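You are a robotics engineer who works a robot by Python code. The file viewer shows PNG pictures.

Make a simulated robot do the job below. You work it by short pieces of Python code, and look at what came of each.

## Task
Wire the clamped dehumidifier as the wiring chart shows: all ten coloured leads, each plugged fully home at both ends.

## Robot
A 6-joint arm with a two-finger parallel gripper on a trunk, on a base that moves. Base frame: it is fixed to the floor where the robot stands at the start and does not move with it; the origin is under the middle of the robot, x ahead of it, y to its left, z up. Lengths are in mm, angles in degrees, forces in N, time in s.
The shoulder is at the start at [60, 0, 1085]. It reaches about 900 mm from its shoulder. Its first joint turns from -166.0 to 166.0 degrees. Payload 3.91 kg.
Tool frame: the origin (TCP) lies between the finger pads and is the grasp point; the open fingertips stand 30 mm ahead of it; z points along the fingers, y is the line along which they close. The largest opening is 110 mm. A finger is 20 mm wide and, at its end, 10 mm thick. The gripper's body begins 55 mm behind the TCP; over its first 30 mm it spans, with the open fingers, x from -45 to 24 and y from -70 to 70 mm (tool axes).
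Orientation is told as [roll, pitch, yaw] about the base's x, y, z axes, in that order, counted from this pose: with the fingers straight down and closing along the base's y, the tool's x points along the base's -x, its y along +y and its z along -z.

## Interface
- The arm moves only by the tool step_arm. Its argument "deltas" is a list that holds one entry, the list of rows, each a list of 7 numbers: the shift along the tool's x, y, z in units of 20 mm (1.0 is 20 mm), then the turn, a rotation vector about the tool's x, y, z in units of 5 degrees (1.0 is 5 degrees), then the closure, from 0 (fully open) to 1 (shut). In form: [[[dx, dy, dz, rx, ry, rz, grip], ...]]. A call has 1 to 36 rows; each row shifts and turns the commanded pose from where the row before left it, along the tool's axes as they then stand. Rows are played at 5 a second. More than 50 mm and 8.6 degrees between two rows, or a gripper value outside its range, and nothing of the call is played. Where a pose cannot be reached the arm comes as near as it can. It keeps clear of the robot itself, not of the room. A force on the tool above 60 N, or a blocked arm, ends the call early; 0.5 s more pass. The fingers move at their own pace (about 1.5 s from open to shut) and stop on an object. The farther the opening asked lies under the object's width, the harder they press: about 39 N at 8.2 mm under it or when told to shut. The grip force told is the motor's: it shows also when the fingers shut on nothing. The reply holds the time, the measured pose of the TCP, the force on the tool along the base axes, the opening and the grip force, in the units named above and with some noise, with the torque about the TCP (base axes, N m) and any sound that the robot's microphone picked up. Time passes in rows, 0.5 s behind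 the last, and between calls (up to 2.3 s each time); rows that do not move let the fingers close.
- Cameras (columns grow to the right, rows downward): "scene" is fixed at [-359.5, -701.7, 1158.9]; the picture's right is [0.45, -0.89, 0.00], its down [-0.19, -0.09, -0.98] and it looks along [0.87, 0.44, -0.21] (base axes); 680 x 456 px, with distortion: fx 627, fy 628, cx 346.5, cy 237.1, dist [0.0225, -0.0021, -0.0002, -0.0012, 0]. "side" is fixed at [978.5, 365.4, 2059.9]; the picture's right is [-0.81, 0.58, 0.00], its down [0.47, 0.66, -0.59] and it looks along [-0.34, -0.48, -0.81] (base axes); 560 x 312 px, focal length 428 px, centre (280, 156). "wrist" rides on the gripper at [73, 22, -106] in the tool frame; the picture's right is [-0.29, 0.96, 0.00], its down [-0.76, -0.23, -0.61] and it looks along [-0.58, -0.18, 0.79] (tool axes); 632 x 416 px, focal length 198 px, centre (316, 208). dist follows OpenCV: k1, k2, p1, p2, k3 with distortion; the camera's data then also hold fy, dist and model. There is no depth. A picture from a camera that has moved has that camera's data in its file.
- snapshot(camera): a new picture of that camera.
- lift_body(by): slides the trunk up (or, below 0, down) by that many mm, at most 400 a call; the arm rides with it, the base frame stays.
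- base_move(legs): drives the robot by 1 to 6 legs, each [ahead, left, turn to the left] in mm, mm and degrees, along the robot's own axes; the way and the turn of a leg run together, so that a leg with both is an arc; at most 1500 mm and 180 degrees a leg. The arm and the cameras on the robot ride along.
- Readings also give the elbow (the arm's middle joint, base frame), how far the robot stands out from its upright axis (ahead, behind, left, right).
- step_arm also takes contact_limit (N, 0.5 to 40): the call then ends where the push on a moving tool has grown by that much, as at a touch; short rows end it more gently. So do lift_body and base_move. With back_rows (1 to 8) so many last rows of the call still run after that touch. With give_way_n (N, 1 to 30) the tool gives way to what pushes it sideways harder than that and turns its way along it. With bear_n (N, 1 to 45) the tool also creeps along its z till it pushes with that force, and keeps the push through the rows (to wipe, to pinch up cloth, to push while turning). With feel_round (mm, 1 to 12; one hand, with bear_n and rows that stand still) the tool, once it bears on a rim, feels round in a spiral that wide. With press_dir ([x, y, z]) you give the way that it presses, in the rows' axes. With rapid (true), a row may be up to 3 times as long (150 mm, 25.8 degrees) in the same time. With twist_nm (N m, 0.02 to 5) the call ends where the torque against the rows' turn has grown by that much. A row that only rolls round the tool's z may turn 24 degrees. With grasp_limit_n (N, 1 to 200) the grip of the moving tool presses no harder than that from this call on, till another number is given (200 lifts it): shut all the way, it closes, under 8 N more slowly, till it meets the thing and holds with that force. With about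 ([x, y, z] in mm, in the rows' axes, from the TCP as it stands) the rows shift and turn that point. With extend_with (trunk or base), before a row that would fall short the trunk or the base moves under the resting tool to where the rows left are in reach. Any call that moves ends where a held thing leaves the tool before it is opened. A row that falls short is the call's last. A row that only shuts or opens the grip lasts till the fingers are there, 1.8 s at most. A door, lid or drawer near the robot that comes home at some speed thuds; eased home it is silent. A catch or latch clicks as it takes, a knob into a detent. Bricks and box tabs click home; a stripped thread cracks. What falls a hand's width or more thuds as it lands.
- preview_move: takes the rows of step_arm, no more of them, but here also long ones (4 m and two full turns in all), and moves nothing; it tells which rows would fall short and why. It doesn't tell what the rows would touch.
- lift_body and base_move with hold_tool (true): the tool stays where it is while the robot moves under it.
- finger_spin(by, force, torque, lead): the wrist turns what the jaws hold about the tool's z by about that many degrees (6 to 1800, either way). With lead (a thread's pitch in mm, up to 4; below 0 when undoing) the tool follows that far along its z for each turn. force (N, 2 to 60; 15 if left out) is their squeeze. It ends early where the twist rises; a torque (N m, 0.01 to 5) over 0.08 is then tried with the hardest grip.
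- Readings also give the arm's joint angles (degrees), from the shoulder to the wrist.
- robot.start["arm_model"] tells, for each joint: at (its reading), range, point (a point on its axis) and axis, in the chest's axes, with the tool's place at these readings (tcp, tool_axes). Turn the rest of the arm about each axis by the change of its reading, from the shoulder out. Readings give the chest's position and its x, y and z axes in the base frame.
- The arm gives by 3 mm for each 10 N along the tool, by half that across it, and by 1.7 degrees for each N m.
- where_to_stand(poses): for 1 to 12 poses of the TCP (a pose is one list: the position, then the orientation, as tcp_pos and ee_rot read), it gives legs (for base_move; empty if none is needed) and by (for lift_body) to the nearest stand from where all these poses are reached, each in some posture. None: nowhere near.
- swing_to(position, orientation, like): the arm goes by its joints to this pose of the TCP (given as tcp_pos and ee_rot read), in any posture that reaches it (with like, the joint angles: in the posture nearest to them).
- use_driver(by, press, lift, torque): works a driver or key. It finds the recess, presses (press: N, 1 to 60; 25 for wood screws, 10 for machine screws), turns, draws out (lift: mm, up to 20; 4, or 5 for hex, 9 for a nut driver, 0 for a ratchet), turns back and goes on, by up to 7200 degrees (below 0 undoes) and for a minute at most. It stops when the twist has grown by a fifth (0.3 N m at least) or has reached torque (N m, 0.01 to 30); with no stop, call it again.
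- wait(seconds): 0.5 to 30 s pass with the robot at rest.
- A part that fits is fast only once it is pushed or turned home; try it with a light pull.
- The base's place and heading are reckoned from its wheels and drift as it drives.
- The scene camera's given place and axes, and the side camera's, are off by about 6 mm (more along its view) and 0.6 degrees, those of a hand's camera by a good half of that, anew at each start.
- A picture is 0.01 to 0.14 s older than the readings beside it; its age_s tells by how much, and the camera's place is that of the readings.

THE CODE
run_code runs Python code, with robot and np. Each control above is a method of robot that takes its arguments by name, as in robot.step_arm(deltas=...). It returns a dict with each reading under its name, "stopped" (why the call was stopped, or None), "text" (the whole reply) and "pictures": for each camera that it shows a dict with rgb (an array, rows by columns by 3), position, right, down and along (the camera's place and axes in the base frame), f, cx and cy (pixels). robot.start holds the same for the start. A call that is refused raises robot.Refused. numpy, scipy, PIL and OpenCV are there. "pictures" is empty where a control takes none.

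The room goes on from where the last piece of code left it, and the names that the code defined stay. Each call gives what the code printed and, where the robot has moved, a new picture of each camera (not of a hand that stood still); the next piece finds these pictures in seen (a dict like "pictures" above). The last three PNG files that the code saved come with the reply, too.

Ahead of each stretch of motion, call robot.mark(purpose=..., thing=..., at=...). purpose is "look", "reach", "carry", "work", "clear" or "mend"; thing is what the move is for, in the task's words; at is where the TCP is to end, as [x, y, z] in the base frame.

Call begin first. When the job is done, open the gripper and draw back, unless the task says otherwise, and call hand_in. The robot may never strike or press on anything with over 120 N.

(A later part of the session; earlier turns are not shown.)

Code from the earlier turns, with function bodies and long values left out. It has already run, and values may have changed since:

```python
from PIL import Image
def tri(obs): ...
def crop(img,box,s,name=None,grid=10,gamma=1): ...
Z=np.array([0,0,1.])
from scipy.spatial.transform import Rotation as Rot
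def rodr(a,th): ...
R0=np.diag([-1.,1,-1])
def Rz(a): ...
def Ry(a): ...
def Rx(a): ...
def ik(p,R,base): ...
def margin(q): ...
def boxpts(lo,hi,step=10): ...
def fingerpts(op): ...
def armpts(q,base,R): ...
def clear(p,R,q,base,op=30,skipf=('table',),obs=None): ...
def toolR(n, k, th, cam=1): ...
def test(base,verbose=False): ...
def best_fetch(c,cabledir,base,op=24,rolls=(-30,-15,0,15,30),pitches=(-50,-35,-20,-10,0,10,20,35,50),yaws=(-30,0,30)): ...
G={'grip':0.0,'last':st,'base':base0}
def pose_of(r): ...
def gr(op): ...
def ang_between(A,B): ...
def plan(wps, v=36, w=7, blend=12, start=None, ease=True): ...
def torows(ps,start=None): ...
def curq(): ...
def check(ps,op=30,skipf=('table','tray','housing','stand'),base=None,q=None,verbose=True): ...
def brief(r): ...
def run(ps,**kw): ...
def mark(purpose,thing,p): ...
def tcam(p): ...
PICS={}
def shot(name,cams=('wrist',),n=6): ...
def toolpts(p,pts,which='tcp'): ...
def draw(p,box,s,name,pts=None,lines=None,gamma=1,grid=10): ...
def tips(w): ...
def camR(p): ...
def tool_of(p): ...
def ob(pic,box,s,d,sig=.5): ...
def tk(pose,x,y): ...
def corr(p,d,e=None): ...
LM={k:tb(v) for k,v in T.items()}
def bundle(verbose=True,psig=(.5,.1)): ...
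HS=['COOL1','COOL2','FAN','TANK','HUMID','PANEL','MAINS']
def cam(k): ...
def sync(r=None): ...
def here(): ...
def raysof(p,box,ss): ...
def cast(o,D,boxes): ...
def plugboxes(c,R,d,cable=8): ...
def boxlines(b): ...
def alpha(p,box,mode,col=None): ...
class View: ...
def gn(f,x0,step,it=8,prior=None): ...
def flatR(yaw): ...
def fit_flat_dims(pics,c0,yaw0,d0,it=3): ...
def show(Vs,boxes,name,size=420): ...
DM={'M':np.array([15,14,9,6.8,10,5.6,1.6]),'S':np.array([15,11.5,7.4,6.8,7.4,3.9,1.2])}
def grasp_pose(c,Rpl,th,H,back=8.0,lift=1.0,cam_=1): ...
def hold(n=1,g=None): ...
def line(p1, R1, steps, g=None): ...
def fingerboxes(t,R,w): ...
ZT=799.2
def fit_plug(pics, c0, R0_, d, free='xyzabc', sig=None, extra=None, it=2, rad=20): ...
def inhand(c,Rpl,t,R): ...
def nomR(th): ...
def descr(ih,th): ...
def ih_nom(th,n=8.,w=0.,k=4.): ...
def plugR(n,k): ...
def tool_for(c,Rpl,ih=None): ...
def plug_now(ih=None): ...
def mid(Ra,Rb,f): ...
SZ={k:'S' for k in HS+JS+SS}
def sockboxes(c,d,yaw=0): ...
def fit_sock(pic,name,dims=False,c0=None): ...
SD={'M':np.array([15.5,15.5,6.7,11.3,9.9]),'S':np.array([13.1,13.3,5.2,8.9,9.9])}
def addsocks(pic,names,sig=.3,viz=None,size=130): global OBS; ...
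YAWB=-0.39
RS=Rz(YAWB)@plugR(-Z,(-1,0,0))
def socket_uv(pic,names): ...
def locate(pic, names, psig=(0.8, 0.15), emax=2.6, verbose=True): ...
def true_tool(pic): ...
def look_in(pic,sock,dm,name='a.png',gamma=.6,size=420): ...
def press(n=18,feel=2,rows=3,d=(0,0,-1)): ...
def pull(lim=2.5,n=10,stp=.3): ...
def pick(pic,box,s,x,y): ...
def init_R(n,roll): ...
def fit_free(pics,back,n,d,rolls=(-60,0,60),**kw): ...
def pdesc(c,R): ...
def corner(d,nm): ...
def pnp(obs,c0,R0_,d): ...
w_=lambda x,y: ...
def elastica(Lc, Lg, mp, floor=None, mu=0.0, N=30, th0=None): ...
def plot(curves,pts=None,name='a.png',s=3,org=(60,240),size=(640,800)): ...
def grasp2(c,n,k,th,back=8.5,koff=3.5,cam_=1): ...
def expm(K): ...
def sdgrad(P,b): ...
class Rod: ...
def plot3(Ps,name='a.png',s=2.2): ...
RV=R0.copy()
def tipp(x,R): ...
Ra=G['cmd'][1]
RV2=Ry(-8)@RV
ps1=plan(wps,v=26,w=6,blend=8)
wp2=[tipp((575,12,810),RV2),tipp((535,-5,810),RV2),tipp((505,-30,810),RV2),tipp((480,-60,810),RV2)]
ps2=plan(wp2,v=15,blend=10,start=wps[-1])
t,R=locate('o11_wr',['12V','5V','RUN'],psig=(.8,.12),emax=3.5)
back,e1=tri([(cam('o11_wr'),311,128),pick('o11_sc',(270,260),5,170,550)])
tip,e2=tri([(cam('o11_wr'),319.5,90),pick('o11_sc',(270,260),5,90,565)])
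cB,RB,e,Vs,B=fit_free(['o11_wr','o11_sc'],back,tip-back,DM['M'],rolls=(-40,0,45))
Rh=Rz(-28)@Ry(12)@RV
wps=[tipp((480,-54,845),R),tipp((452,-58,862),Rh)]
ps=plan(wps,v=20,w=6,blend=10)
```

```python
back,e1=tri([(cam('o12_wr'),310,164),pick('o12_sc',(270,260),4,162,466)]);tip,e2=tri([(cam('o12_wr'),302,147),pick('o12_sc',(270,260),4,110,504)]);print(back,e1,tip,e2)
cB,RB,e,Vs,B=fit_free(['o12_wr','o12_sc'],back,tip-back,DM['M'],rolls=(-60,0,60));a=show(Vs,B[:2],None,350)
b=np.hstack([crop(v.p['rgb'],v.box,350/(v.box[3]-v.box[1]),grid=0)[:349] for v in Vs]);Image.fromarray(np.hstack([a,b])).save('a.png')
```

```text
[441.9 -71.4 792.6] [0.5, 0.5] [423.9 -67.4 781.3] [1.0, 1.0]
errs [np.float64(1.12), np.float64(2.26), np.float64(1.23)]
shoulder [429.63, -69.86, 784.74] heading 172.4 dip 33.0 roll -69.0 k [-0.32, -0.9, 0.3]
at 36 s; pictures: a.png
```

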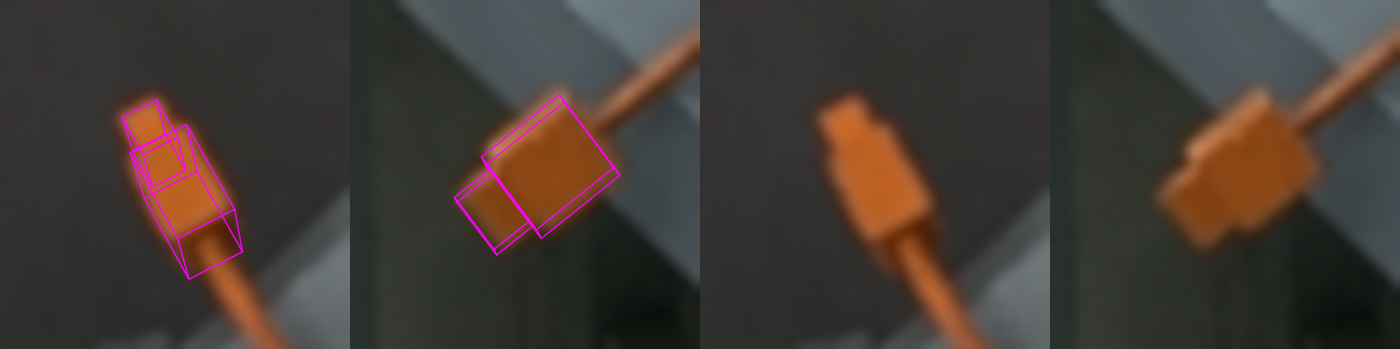

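```python
r=robot.wait(seconds=3);G['last']=r
p=shot('o13',('wrist','scene','side'))
c2_,R2_,e,Vs,B=fit_plug(['o13_wr','o13_sc'],cB,RB,DM['M']);pdesc(c2_,R2_)
print(np.abs(PICS['o13_sc']['rgb'].astype(int)-PICS['o12_sc']['rgb'])[290:400,280:460].max())
a=crop(PICS['o13_si']['rgb'],(260,105,335,160),10);b=crop(PICS['o11_si']['rgb'],(260,105,335,160),10);Image.fromarray(np.hstack([a,b])).save('a.png')
```

```text
shoulder [429.8, -69.77, 784.66] heading 172.8 dip 33.4 roll -68.7 k [-0.31, -0.9, 0.3]
21
at 39 s; pictures: scene, wrist, side, a.png
```

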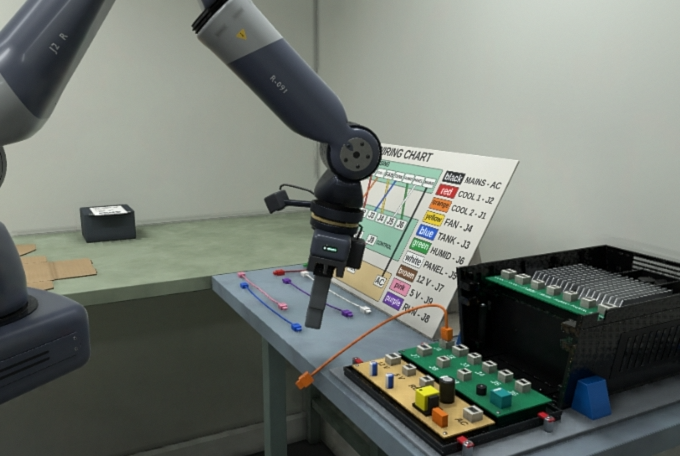

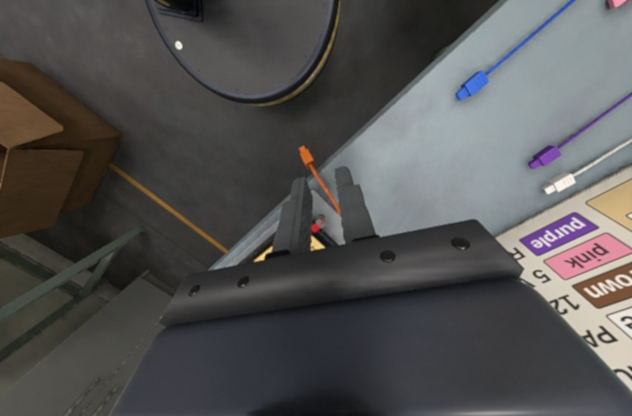

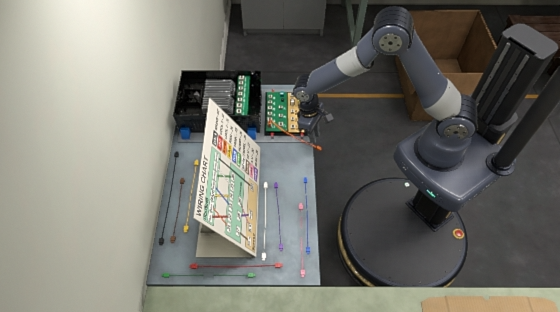

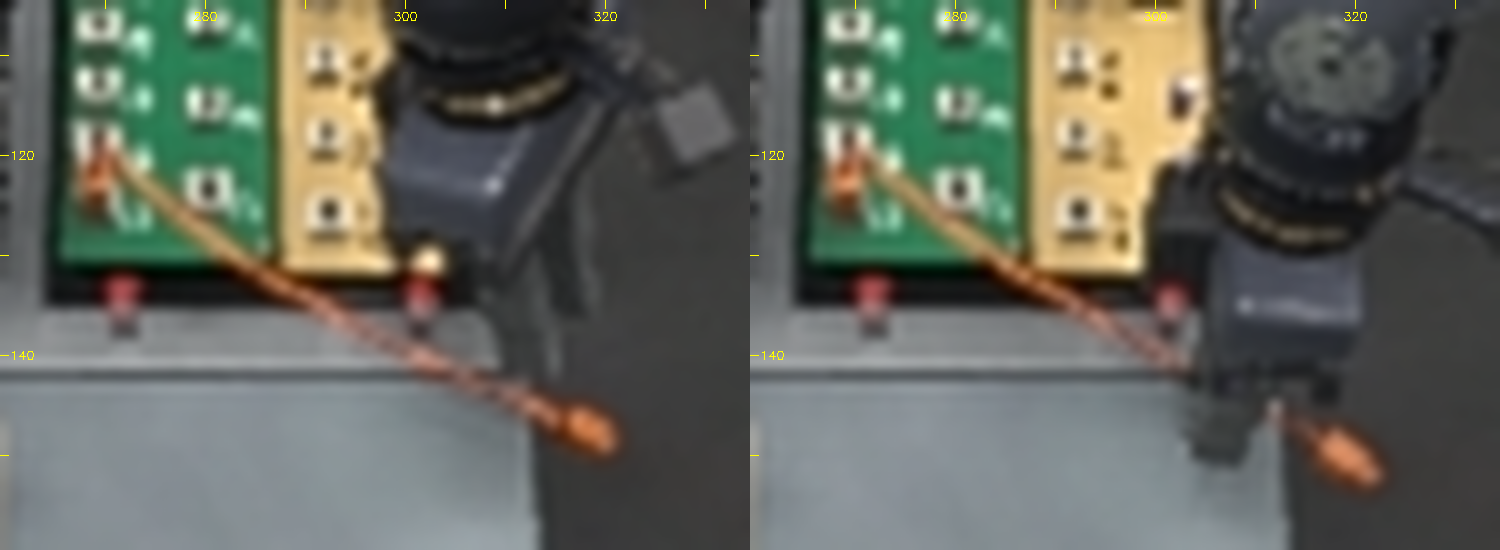

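```python
ks=bundle(verbose=False,psig=(.8,.12))
cB,RB=c2_,R2_;nB=RB[:,0];eB=RB[:,1]*np.sign(RB[2,1]);print(nB,eB)
for cam_ in(1,-1):
  for th in(55,62,68,75):
    e=rodr(nB,np.radians(-5))@eB
    pp,R=grasp2(cB,nB,e,th,8,2,cam_);qs=ik(pp,R,G['base'])
    print(cam_,th,'y',np.round(R[:,1],2).tolist(),'z',np.round(R[:,2],2).tolist(),qs[0],round(margin(qs[0])),clear(pp,R,qs[0],G['base'],18,skipf=()))
    pp,R=grasp2(LM['COOL2']+[0,0,1],-Z,np.array([0,1.,0]),th,8,2,cam_);qs=ik(pp,R,G['base'])
    print('     ins',[(q,round(margin(q))) for q in qs[:1]],clear(pp,R,qs[0],G['base'],9,skipf=('housing',)) if qs else None)
```

```text
[-0.8  0.1 -0.6] [-0.5  0.4  0.8]
1 55 y [0.27, 0.93, -0.23] z [-0.4, -0.11, -0.91] [ 44.7  60.3  82.7 -11.6  59.9  17.5] 55 (np.float64(5.238442496093853), 'finger-table')
     ins [(array([ 40.6,  77. ,  22. , -35.5,  79.7,  91. ]), 20)] (np.float64(-1.6618644936475018), 'body-chart')
1 62 y [0.27, 0.93, -0.23] z [-0.5, -0.07, -0.86] [45.3 63.9 76.3 -9.5 69.3 15.5] 46 (np.float64(3.37085602214853), 'finger-table')
     ins [(array([ 42.6,  76.6,  19.9, -28.2,  80.9,  86.8]), 18)] (np.float64(-2.2962869997871733), 'body-chart')
1 68 y [0.27, 0.93, -0.23] z [-0.59, -0.03, -0.81] [45.9 67.3 70.6 -8.1 77.3 14.3] 38 (np.float64(1.8762935656993136), 'finger-table')
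     ins [(array([ 44.4,  76.9,  17.4, -21.9,  82.7,  83.3]), 15)] (np.float64(4.307702174895368), 'body-chart')
1 75 y [0.27, 0.93, -0.23] z [-0.67, 0.01, -0.74] [46.5 71.7 63.8 -6.8 86.5 13.3] 29 (np.float64(0.27955637644259923), 'finger-table')
     ins [(array([ 46.6,  78.1,  13.2, -14.7,  85.9,  79.6]), 11)] (np.float64(11.912888131882056), 'body-chart')
-1 55 y [-0.27, -0.93, 0.23] z [-0.4, -0.11, -0.91] [  44.7   60.3   82.7  -11.6   59.9 -162.5] 9 (np.float64(5.238442496093853), 'finger-table')
     ins [(array([ 40.6,  77. ,  22. , -35.5,  79.7, -89. ]), 20)] (np.float64(-1.1847209441238338), 'body-chart')
-1 62 y [-0.27, -0.93, 0.23] z [-0.5, -0.07, -0.86] [  45.3   63.9   76.3   -9.5   69.3 -164.5] 7 (np.float64(3.37085602214853), 'finger-table')
     ins [(array([ 42.6,  76.6,  19.9, -28.2,  80.9, -93.2]), 18)] (np.float64(-1.8131754663761797), 'body-chart')
-1 68 y [-0.27, -0.93, 0.23] z [-0.59, -0.03, -0.81] [  45.9   67.3   70.6   -8.1   77.3 -165.7] 6 (np.float64(1.8762935656993136), 'finger-table')
     ins [(array([ 44.4,  76.9,  17.4, -21.9,  82.7, -96.7]), 15)] (np.float64(2.388541066885135), 'body-chart')
-1 75 y [-0.27, -0.93, 0.23] z [-0.67, 0.01, -0.74] [  46.5   71.7   63.8   -6.8   86.5 -166.7] 5 (np.float64(0.27955637644259923), 'finger-table')
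     ins [(array([  46.6,   78.1,   13.2,  -14.7,   85.9, -100.4]), 11)] (np.float64(12.785999789348239), 'body-chart')
at 39 s; pictures: none, as the robot has not moved
```

```python
TH=71
def edge_frame(RB):
    n=RB[:,0];e=RB[:,1]*np.sign(RB[2,1]);return n,e
n,e=edge_frame(RB);pp,R=grasp2(cB,n,e,TH,5.8,1.5)
G['cmd']=here()
pre=pp+16*e-6*n
ps=plan([(pre,R,gr(21))],v=22,w=6)
if check(ps,skipf=('stand',)):
    r=run(ps);p=shot('o14',('wrist','scene'));t,Rt=true_tool('o14_wr')
    cB,RB,e_,Vs,B=fit_plug(['o14_wr','o14_sc'],cB,RB,DM['M'],extra=fingerboxes(t,Rt,21));pdesc(cB,RB);print(e_)
    c3,R3,e_,_,_=fit_plug(['o14_wr'],cB,RB,DM['M'],extra=fingerboxes(t,Rt,21),sig=[1,1,1,5,5,5]);pdesc(c3,R3);print(e_)
    Vs=[View(v.p,cB-8*n+6*e,30) for v in Vs];show(Vs,B[:5],'a.png',500)
```

```text
rows 7 margin 33 maxjump 5 clear (10.1, 'finger-table', 6) qend [44.8 67.1 69.5 -8.2 82.1 19.7]
t 41.0 tcp [447.9 -59.6 832.2] err [ 3.1 -0.3  1. ] 0.35 F [0.6 0.  0.1] w 21.2 0.2 stop None ["joints allow a turn about the tool's z of: [150.0, -190.0]"]
shoulder [430.27, -69.59, 784.76] heading 173.1 dip 35.2 roll -74.3 k [-0.27, -0.94, 0.22]
1.0734409428882097
shoulder [430.16, -69.66, 784.52] heading 173.3 dip 35.6 roll -74.0 k [-0.27, -0.94, 0.22]
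0.9491671614958941
at 41 s; pictures: scene, wrist, side, a.png
```

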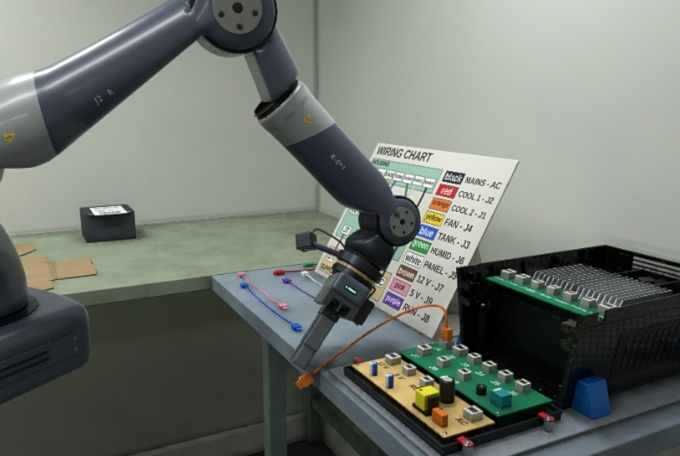

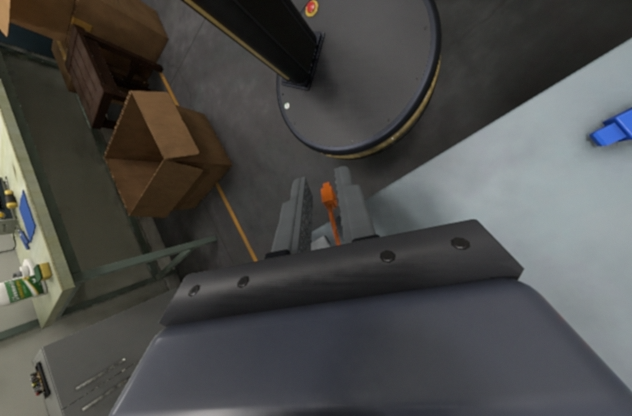

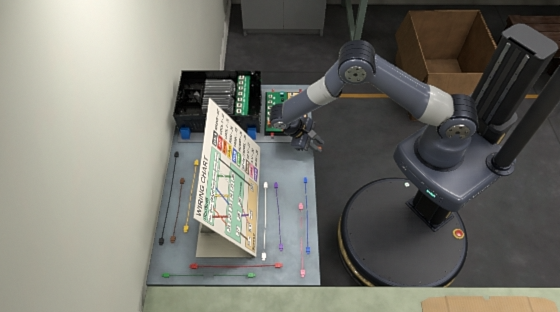

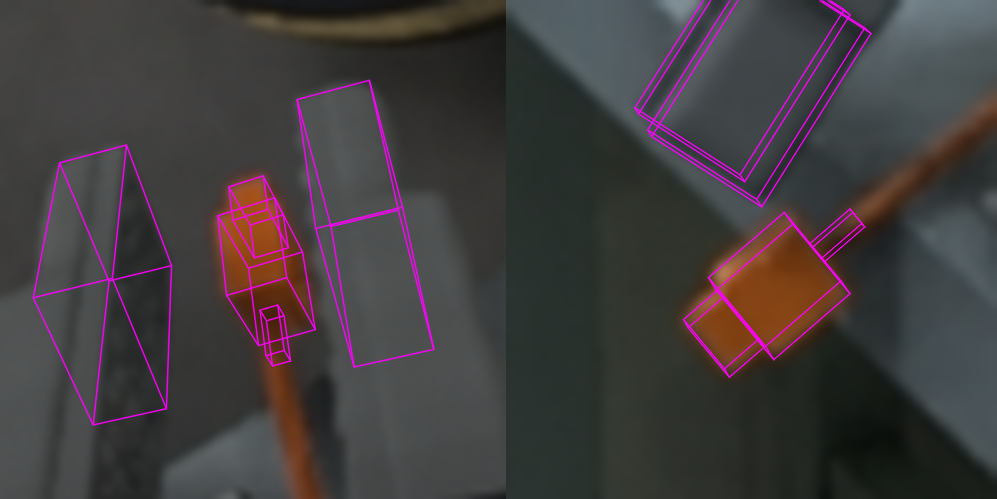

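```python
n,e=edge_frame(RB);pp,R=grasp2(cB,n,e,TH,5.8,1.8)
G['cmd']=(t+[-.5,0,0],Rt)
ps=line(pp,R,[3,5,4,3,2,1]);check(ps,skipf=('stand',))
r=run(ps,contact_limit=3)
if not r['stopped']: r=run(hold(2,1.0))
p=shot('o15',('wrist','scene'));t,Rt=true_tool('o15_wr')
cB2,RB2,e_,Vs,B=fit_plug(['o15_wr','o15_sc'],cB,RB,DM['M'],extra=fingerboxes(t,Rt,7.6));pdesc(cB2,RB2);print(e_)
def descr2(c,Rpl,t,R):
    ci,Ri=inhand(c,Rpl,t,R);n=Ri[:,0];th=np.degrees(np.arctan2(n[2],n[0]));N=nomR(th)
    print('theta',round(th,1),'shoulder from C1',np.round(N.T@(ci-[-10,0,30]),2).tolist(),'y in plug axes',np.round(Ri[1],3).tolist());return ci,Ri
ih=descr2(cB2,RB2,t,Rt);show(Vs,B[:5],'a.png',500)
```

```text
rows 6 margin 34 maxjump 2 clear (1.9, 'finger-table', 5) qend [46.2 67.9 69.9 -7.4 78.4 13.3]
t 42.7 tcp [447.  -67.1 816.7] err [ 0.6 -0.3  0.4] 0.45 F [ 0.2 -0.7  0.8] w 21.2 0.0 stop None ["joints allow a turn about the tool's z of: [160.0, -180.0]"]
t 43.9 tcp [446.9 -67.7 816.9] err [ 0.5 -0.9  0.6] 0.53 F [-0.8 -0.1 -1.1] w 8.4 38.2 stop None ['mean force: [-0.08, 0.02, 0.1]', "joints allow a turn about the tool's z of: [160.0, -180.0]"]
shoulder [430.65, -68.96, 784.81] heading 172.8 dip 33.2 roll -79.8 k [-0.22, -0.96, 0.15]
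0.8544312057254033
theta 69.5 shoulder from C1 [5.17, -0.13, 2.85] y in plug axes [-0.001, 0.094, -0.996]
at 44 s; pictures: scene, wrist, side, a.png
```

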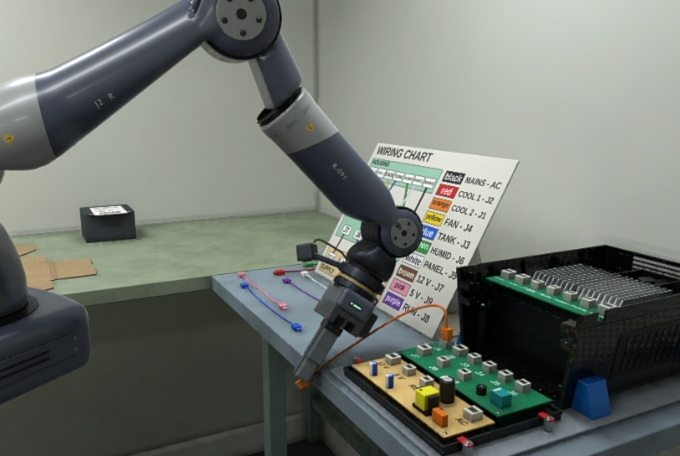

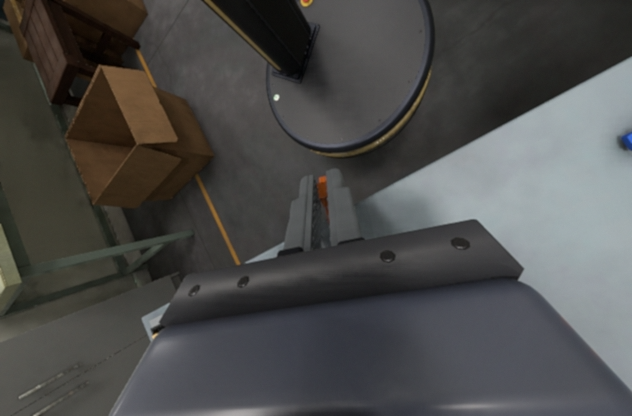

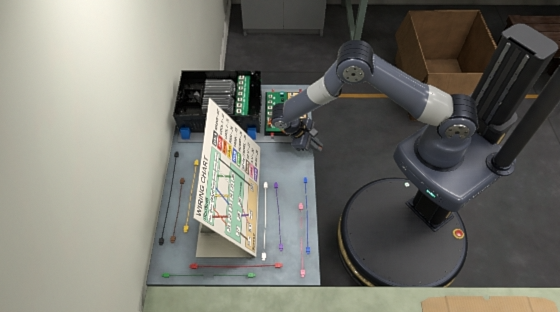

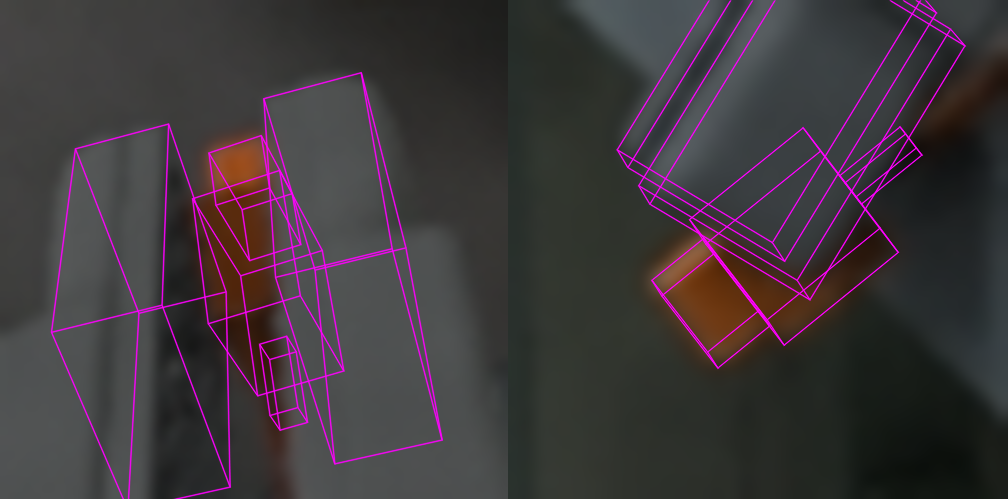

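```python
IH=ih_nom(70,5.3,0,2.7);DMT=DM['M'][[0,2,1,3,5,4,6]]
RSV=Rz(YAWB)@plugR(-Z,(0,1,0))
G['cmd']=(t,Rt);c,Rr=t+Rt@IH[0],Rt@IH[1]
wps=[tool_for(c+[0,3,30],Rr),tool_for([465,-62,865],mid(Rr,RSV,.2)),tool_for([540,-62,920],mid(Rr,RSV,.55)),tool_for([630,-90,958],mid(Rr,RSV,.9)),tool_for([690,-150,962],RSV),tool_for(LM['COOL2']+[0,0,34],RSV)]
ps=plan(wps,v=22,w=6,blend=15)
if check(ps,op=9,skipf=('table','stand')):
    mark('carry','orange lead',wps[-1][0]);r=run(ps);p=shot('o16',('wrist','scene','side'));print(plug_now()[0])
    a=draw(cam('o16_wr'),(240,90,420,270),5,None,[LM[k] for k in HS],gamma=.7);Image.fromarray(a).save('a.png');crop(PICS['o16_sc']['rgb'],(400,110,640,360),4,'b.png')
```

```text
rows 22 margin 11 maxjump 8 clear (20.8, 'body-tray', 0) qend [ 45.1  76.1  13.2 -19.8  87.4  81.1]
t 48.8 tcp [ 721.  -151.6  984.2] err [-0.3 -2.4  1.9] 0.36 F [-0.3 -0.1 -0.3] w 8.4 39.6 stop None ["joints allow a turn about the tool's z of: [90.0, -250.0]"]
[ 719.1 -169.1  954.2]
at 49 s; pictures: scene, wrist, side, a.png, b.png
```

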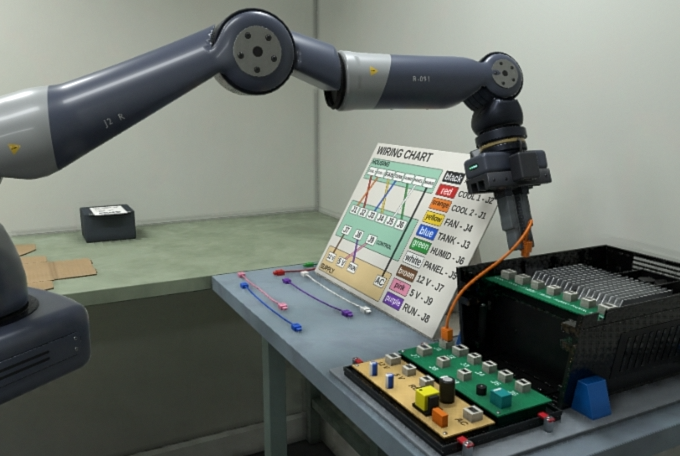

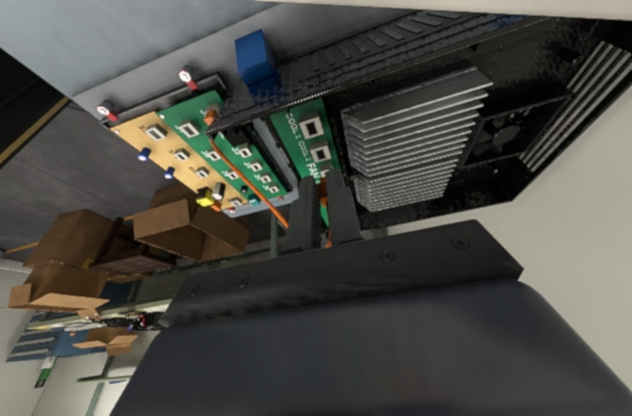

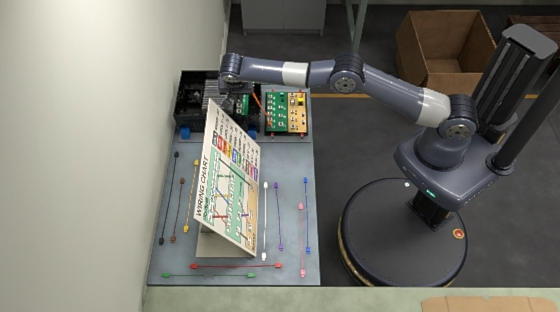

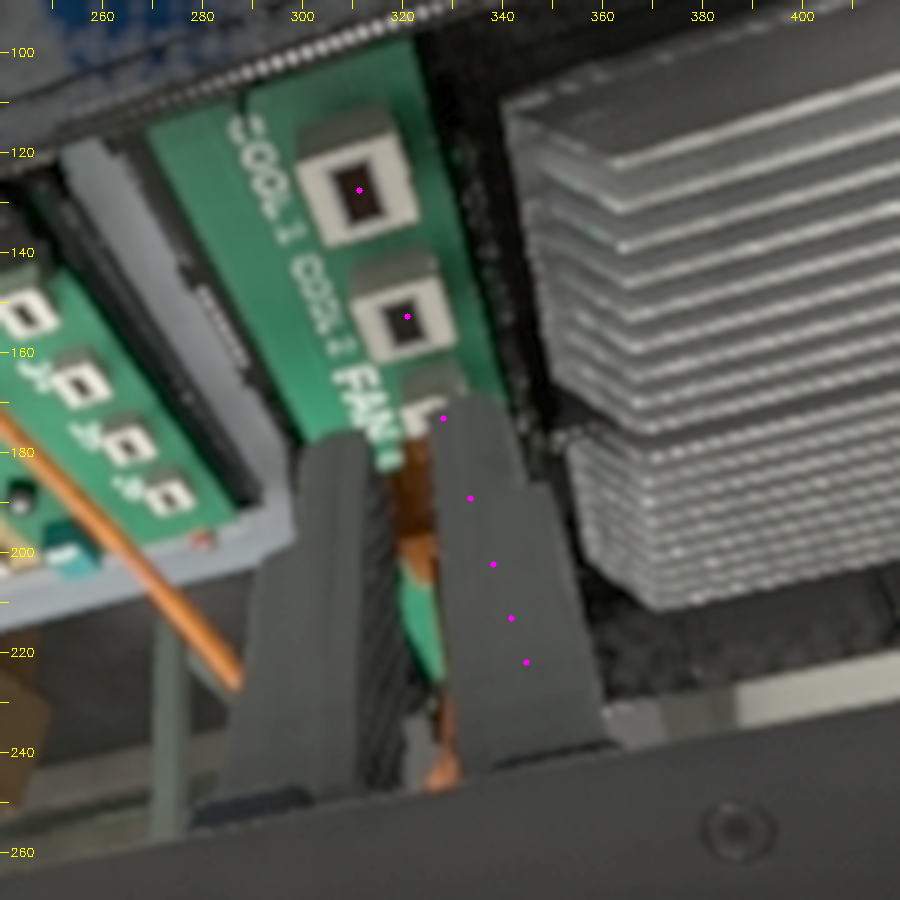

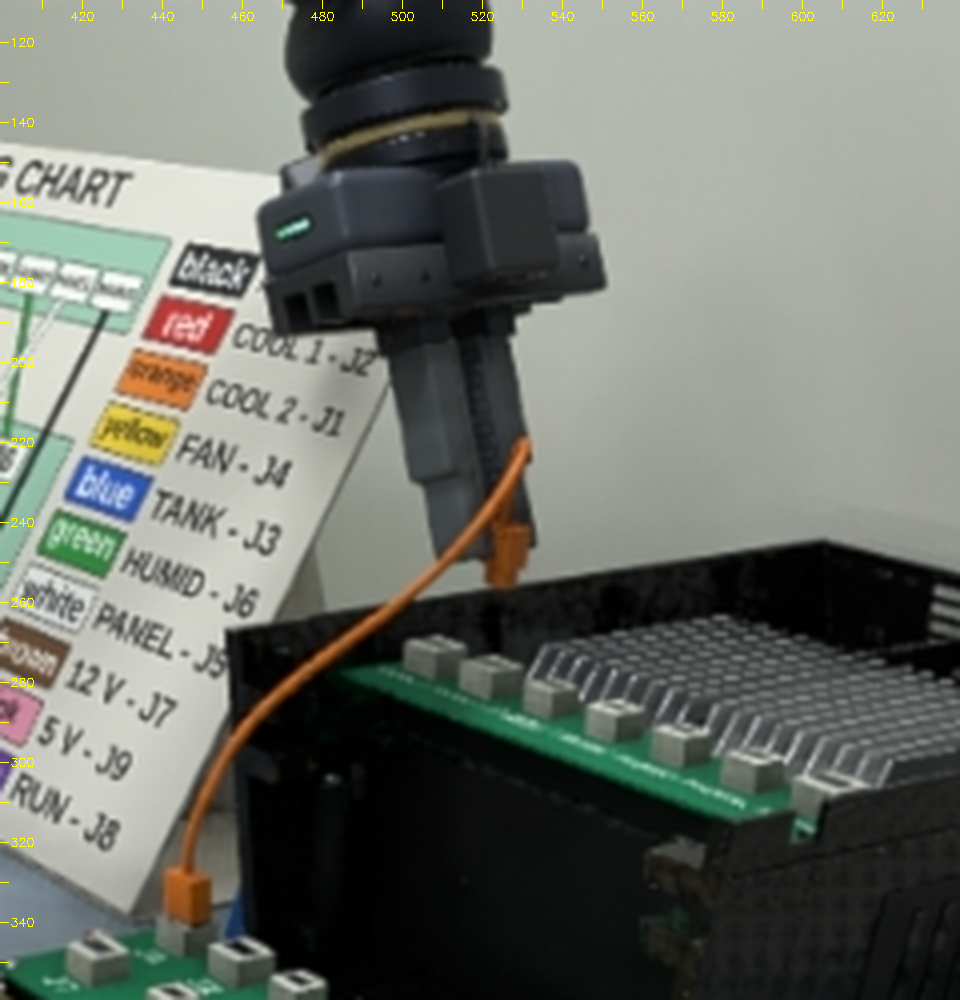

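```python
addsocks('o16_wr',['COOL1','COOL2','J3','J4','J5','J6','J7','J8','12V','5V','RUN'],viz='a.png',size=120)
addsocks('o10_wr',['J2','J3','J4','J5','J6','J7','J8','J9','12V','5V','RUN'])
addsocks('o6_wr',['J3','J4','J5','J7','J8','J9','12V','5V','RUN'])
ks=bundle(psig=(.8,.12))
for k in HS: print(k,np.round(LM[k],2).tolist(),end='; ')
t,Rt=true_tool('o16_wr')
c,Rr,e_,Vs,B=fit_plug(['o16_wr','o16_sc'],t+Rt@IH[0],Rt@IH[1],DMT,free='xyzb',extra=fingerboxes(t,Rt,7.6));print('\n',c,e_);descr2(c,Rr,t,Rt);show(Vs,B[:2]+B[3:5],'b.png',450)
```

```text
COOL1 [0.2, -0.5] 1.0; COOL2 [0.6, -1.1] 1.3; J3 [0.6, -0.5] 2.6; J4 [0.6, -0.3] 1.9; J5 [0.7, -0.1] 2.2; J6 [0.7, 0.1] 2.1; J7 [0.1, -0.8] 1.9; J8 [0.2, -0.5] 2.6; 12V [-0.1, -0.8] 1.9; 5V [0.2, -0.7] 2.1; RUN [0.3, -0.5] 1.9; 
J2 [-0.1, -0.0] 1.7; J3 [-0.3, 0.1] 1.5; J4 [-0.1, 0.0] 1.6; J5 [-0.2, 0.0] 1.8; J6 [-0.3, 0.1] 1.9; J7 [-0.1, -0.1] 1.8; J8 [-0.2, -0.0] 1.7; J9 [-0.1, -0.0] 1.4; 12V [-0.1, -0.0] 1.7; 5V [-0.1, -0.1] 1.6; RUN [-0.0, -0.0] 2.2; 
J3 [-0.3, 0.0] 1.4; J4 [-0.2, -0.0] 1.5; J5 [-0.3, -0.0] 1.7; J7 [-0.1, -0.0] 1.7; J8 [-0.1, -0.1] 1.3; J9 [-0.1, -0.0] 1.5; 12V [-0.1, 0.0] 1.5; 5V [-0.1, -0.0] 1.2; RUN [-0.1, -0.0] 1.4; 
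{'wr': array([-4.69, -3.44,  0.16, -0.31, -0.18, -0.31]), 'sc': array([ 1.59, -0.09,  0.37, -0.46,  0.33,  0.04]), 'si': array([-0.86,  3.29,  0.79, -0.44,  0.45,  0.13]), 'fin': array([-0.18,  0.82, -0.16])}
rms 0.24673089187442204
[('o5_sc', ('tool', 'o5_wr', -10, -16.5), array([2.69, 0.32]))]
{'o1_wr': array([-0.28,  0.15,  0.36,  0.01,  0.01,  0.08]), 'start_wr': array([-0.3 ,  0.51, -0.33,  0.04,  0.03,  0.01]), 'o2_wr': array([ 0.85, -0.14,  0.48, -0.03, -0.02,  0.01]), 'o5_wr': array([ 0.03, -0.34, -0.26, -0.03, -0.  ,  0.08]), 'o6_wr': array([-1.22,  0.02, -0.8 ,  0.05,  0.01, -0.07]), 'o7_wr': array([-0.63,  1.12, -0.25,  0.04, -0.08, -0.05]), 'o8_wr': array([ 0.35,  0.2 , -0.82,  0.08, -0.06, -0.13]), 'o9_wr': array([ 0.08,  0.87, -0.29, -0.  , -0.07, -0.14]), 'o10_wr': array([ 0.32, -0.85,  0.49, -0.04, -0.02, -0.06]), 'o11_wr': array([-0.31, -0.41,  0.24, -0.02, -0.  , -0.03]), 'o16_wr': array([ 0.42,  0.57,  0.04, -0.03, -0.01,  0.02])}
COOL1 [720.86, -138.42, 918.63]; COOL2 [720.76, -166.22, 918.67]; FAN [720.64, -194.23, 918.63]; TANK [720.32, -222.29, 918.63]; HUMID [720.08, -250.26, 918.64]; PANEL [719.72, -278.41, 918.65]; MAINS [719.2, -305.72, 918.53]; 
 [ 719.8 -168.7  954.5] 2.5140482100695873
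theta 68.5 shoulder from C1 [5.08, -0.19, 2.36] y in plug axes [0.0, -1.0, 0.0]
at 49 s; pictures: a.png, b.png
```

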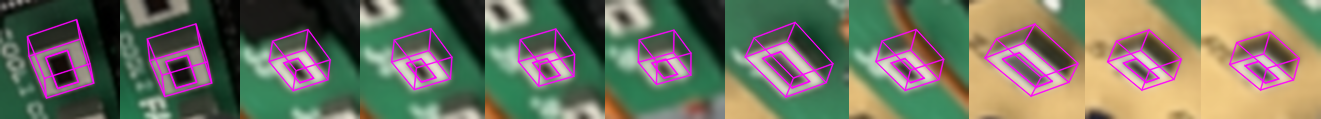

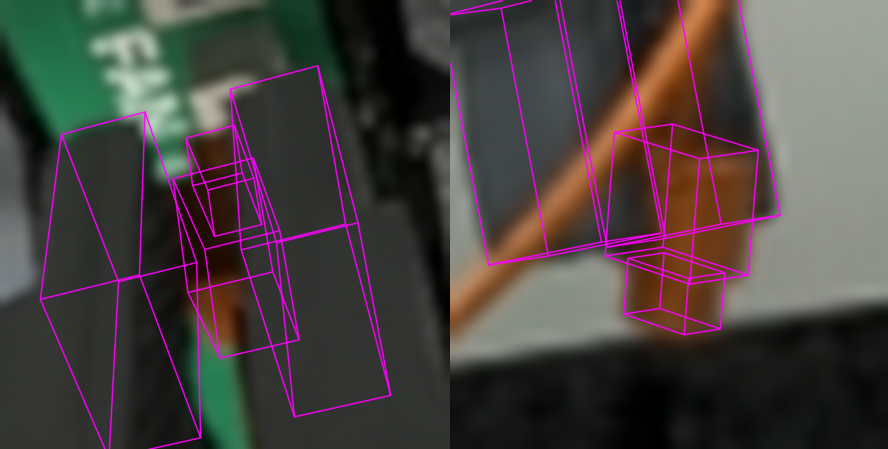

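```python
IH=ih_nom(69.3,5.2,-.15,2.55)
G['cmd']=(t,Rt)
tgt=tool_for(LM['COOL2']+[0,0,10],RSV);ps=line(*tgt,[3,6,6,5,3,1.5]);check(ps+[tool_for(LM['COOL2']+[0,0,-2],RSV)+(1,)],op=9,skipf=('table','stand','housing'))
r=run(ps,contact_limit=4)
NH=['COOL1','J3','J4','J5','J6','J7','12V','5V','RUN']
p=shot('o17',('wrist','scene'));t,R=locate('o17_wr',NH,psig=(.9,.15),emax=3.5)
print('plug - socket',t+R@IH[0]-LM['COOL2'],np.degrees(Rot.from_matrix(R@IH[1]@RSV.T).as_rotvec()))
def look_both(nm,sock,dm,name='a.png',gamma=.65,size=340,cams=('wr','sc')):
    t,R=true_tool(nm+'_wr');ims=[]
    for cn in cams:
        v=View(cam(nm+'_'+cn),t+R@IH[0]+2*(R@IH[1])[:,0],19);s=size/(v.box[3]-v.box[1])
        B=plugboxes(t+R@IH[0],R@IH[1],dm,0)+sockboxes(LM[sock],SD[SZ[sock]])
        ims+=[draw(v.p,v.box,s,None,lines=[l for b in B for l in boxlines(b)],grid=0,gamma=gamma)[:size-1],crop(v.p['rgb'],v.box,s,grid=0,gamma=gamma)[:size-1]]
    Image.fromarray(np.hstack(ims)).save(name)
look_both('o17','COOL2',DMT)
```

```text
rows 7 margin 13 maxjump 1 clear (2.9, 'body-chart', 6) qend [ 44.9  77.4  16.9 -20.6  82.8  83.1]
t 51.2 tcp [ 722.3 -149.2  958.7] err [ 1.6 -0.4  0.3] 0.51 F [0.9 0.3 0.7] w 8.4 38.9 stop None ["joints allow a turn about the tool's z of: [90.0, -250.0]"]
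pose error [-0.12, 0.98, 0.07, -0.03, -0.01, -0.0] n 8 rms px 0.08
plug - socket [0.7 1.  9.5] [ 0.5 -0.1 -0.1]
at 51 s; pictures: scene, wrist, side, a.png
```

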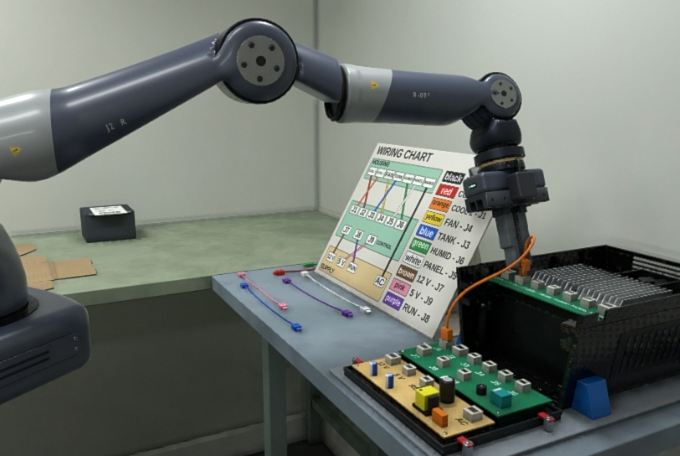

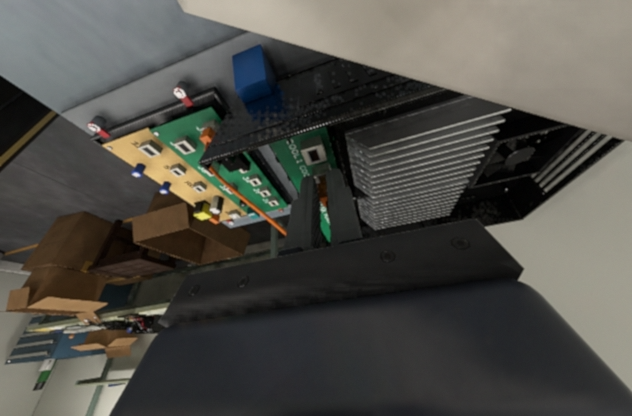

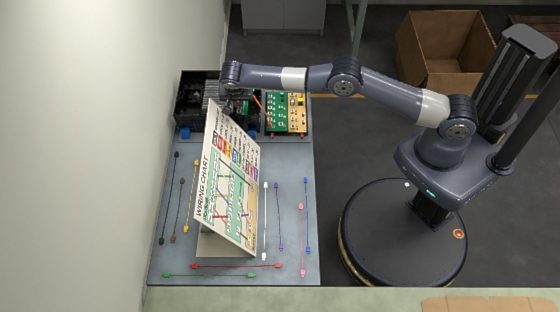

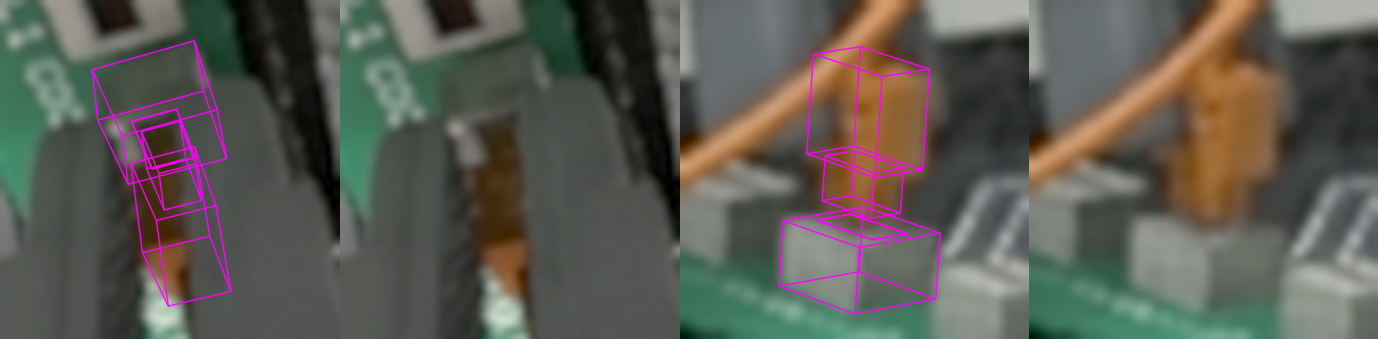

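```python
Rtl=Ry(-1.0)@Rx(1.0)@RSV;print(-Rtl[:,0])
G['cmd']=(t,R)
ps=[tool_for(LM['COOL2']+[0,0,h],Rtl)+(1.0,) for h in(9,8.5,7.5,6.5,5.8)]
mark('work','orange lead',tool_for(LM['COOL2']+[0,0,1],Rtl)[0])
r=run(ps,contact_limit=4)
r=press(14,2)
p=shot('o18',('wrist','scene'));t,R=locate('o18_wr',NH,psig=(.9,.15),emax=3.5)
print('plug - socket',t+R@IH[0]-LM['COOL2'],np.degrees(Rot.from_matrix(R@IH[1]@RSV.T).as_rotvec()))
look_both('o18','COOL2',DMT)
```

```text
[-0. -0.  1.]
t 52.5 tcp [ 720.8 -148.8  956.4] err [0.6 0.5 1.9] 0.44 F [ 2.8 -0.2  3.1] w 8.4 38.8 stop None ["joints allow a turn about the tool's z of: [90.0, -250.0]"]
t 56.1 tcp [ 720.8 -149.9  951.3] err [ 0.6 -0.5 -3.2] 1.43 F [ 0.5 -1.5  0.1] w 8.4 38.9 stop stopped in row 3: it sank and bears again, or is held from two sides; the commanded pose is now the measured one ['mean force: [1.08, 0.06, 7.56]', "joints allow a turn about the tool's z of: [80.0, -250.0]", 'the tool went since the first touch: [0.5, -0.1, -4.3]', 'heard: snap', 'stopped in row 3: it sank and bears again, or is held from two sides; the commanded pose is now the measured one']
pose error [0.5, 0.35, 0.08, -0.11, 0.06, 0.05] n 8 rms px 0.07
plug - socket [0.2 0.2 2.5] [-0.3 -0.1 -0.1]
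at 56 s; pictures: scene, wrist, side, a.png
```

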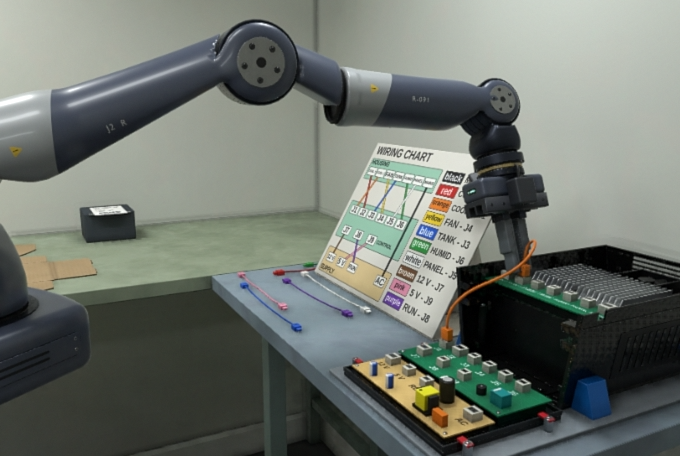

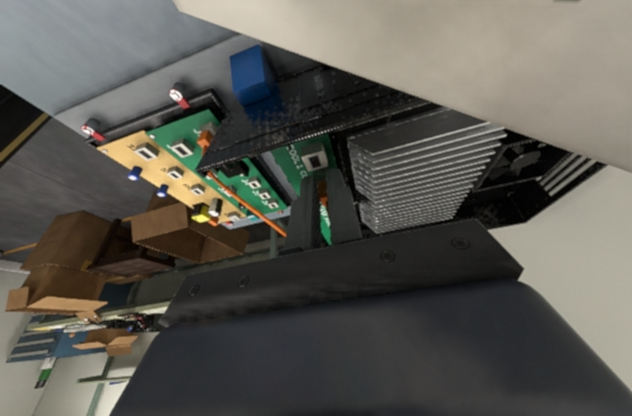

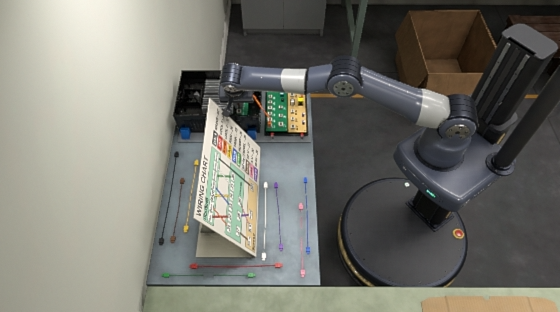

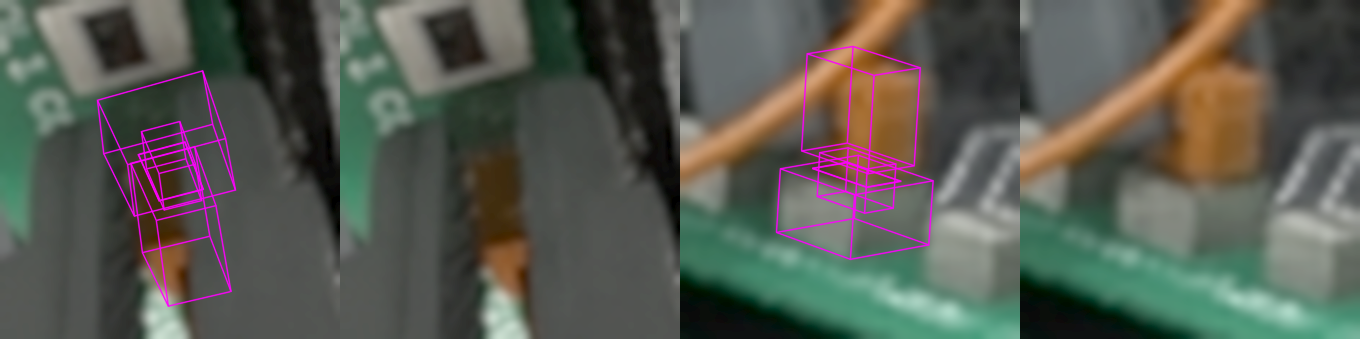

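```python
G['cmd']=(t,R)
r=pull()
assert r['stopped']
t,R=G['cmd']=(t,R)
p1=t-45*R[:,2]+np.array([-3,0,0])
cb_=np.array([488.3,72.7,ZT+3.7]);Rb_=Rz(-91.1)
pg,Rg=grasp_pose(cb_,Rb_,55,7.4,8,.7)
ps=plan([(p1,R,gr(17))],v=16);ps=[(t,R,gr(17))]+[(a,b,gr(17)) for a,b,c in ps]
mark('clear','orange lead',p1)
if check(ps,op=17,skipf=('table','stand','housing')): r=run(ps)
p=shot('o19',('wrist','scene'));t,R=locate('o19_wr',NH,psig=(.9,.15),emax=3.5)
c,Rr,e,Vs,B=fit_plug(['o19_wr','o19_sc'],LM['COOL2']+[0,0,1],RS,DM['M'],free='xyz',extra=sockboxes(LM['COOL2'],SD['M']));print('seat',np.round(c-LM['COOL2'],2).tolist(),e);show(Vs,B[:2],'a.png',300)
G['cmd']=(t,R)
wps=[(np.array([610,-70,1000.]),mid(R,Rg,.2),gr(24)),(np.array([510,70,910.]),mid(R,Rg,.85)),(pg+[0,0,22],Rg)]
ps=plan(wps,v=32,w=7,blend=25)
if check(ps,skipf=('stand',)):
    mark('reach','blue lead',pg);r=run(ps);p=shot('b1',('wrist','scene'));t,R=true_tool('b1_wr')
    cA,RA,e,Vs,B=fit_plug(['b1_wr'],cb_,Rb_,DM['S'],free='xyc',extra=fingerboxes(t,R,24));pdesc(cA,RA);show(Vs,B[:2],'b.png',300)
```

```text
t 57.3 tcp [ 720.9 -149.8  951.3] err [ 0.  -1.3 -2.5] 0.22 F [-1.1 -0.7  0.9] w 8.4 39.2 stop stopped in row 4: the force on the tool changed by as much as was asked; the commanded pose now lies on the row's line, as far along as the tool got ["joints allow a turn about the tool's z of: [90.0, -250.0]", "stopped in row 4: the force on the tool changed by as much as was asked; the commanded pose now lies on the row's line, as far along as the tool got"]
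rows 6 margin 15 maxjump 1 clear (4.6, 'body-chart', 0) qend [ 43.5  73.4  17.2 -20.8  86.6  83.3]
t 59.1 tcp [ 717.3 -134.3  993.6] err [-0.6 -1.9  0.8] 0.24 F [-0.3 -0.4 -0.6] w 17.4 0.0 stop None ["joints allow a turn about the tool's z of: [80.0, -250.0]"]
pose error [-0.29, 1.24, 0.67, -0.01, -0.01, -0.06] n 9 rms px 0.14
seat [0.0, 0.0, 1.0] 2.6113124717695317
rows 28 margin 18 maxjump 7 clear (13.4, 'body-chart', 1) qend [  7.8  67.4  76.1 -47.5  77.  -32.4]
t 65.2 tcp [490.3 100.6 849.4] err [1.5 1.1 2.1] 0.32 F [-0.5 -0.3 -0.4] w 23.4 0.0 stop None ["joints allow a turn about the tool's z of: [200.0, -140.0]"]
shoulder [487.77, 72.96, 802.9] heading -90.4 dip -0.0 roll 0.0 k [0.0, 0.0, 1.0]
at 65 s; pictures: scene, wrist, side, a.png, b.png
```

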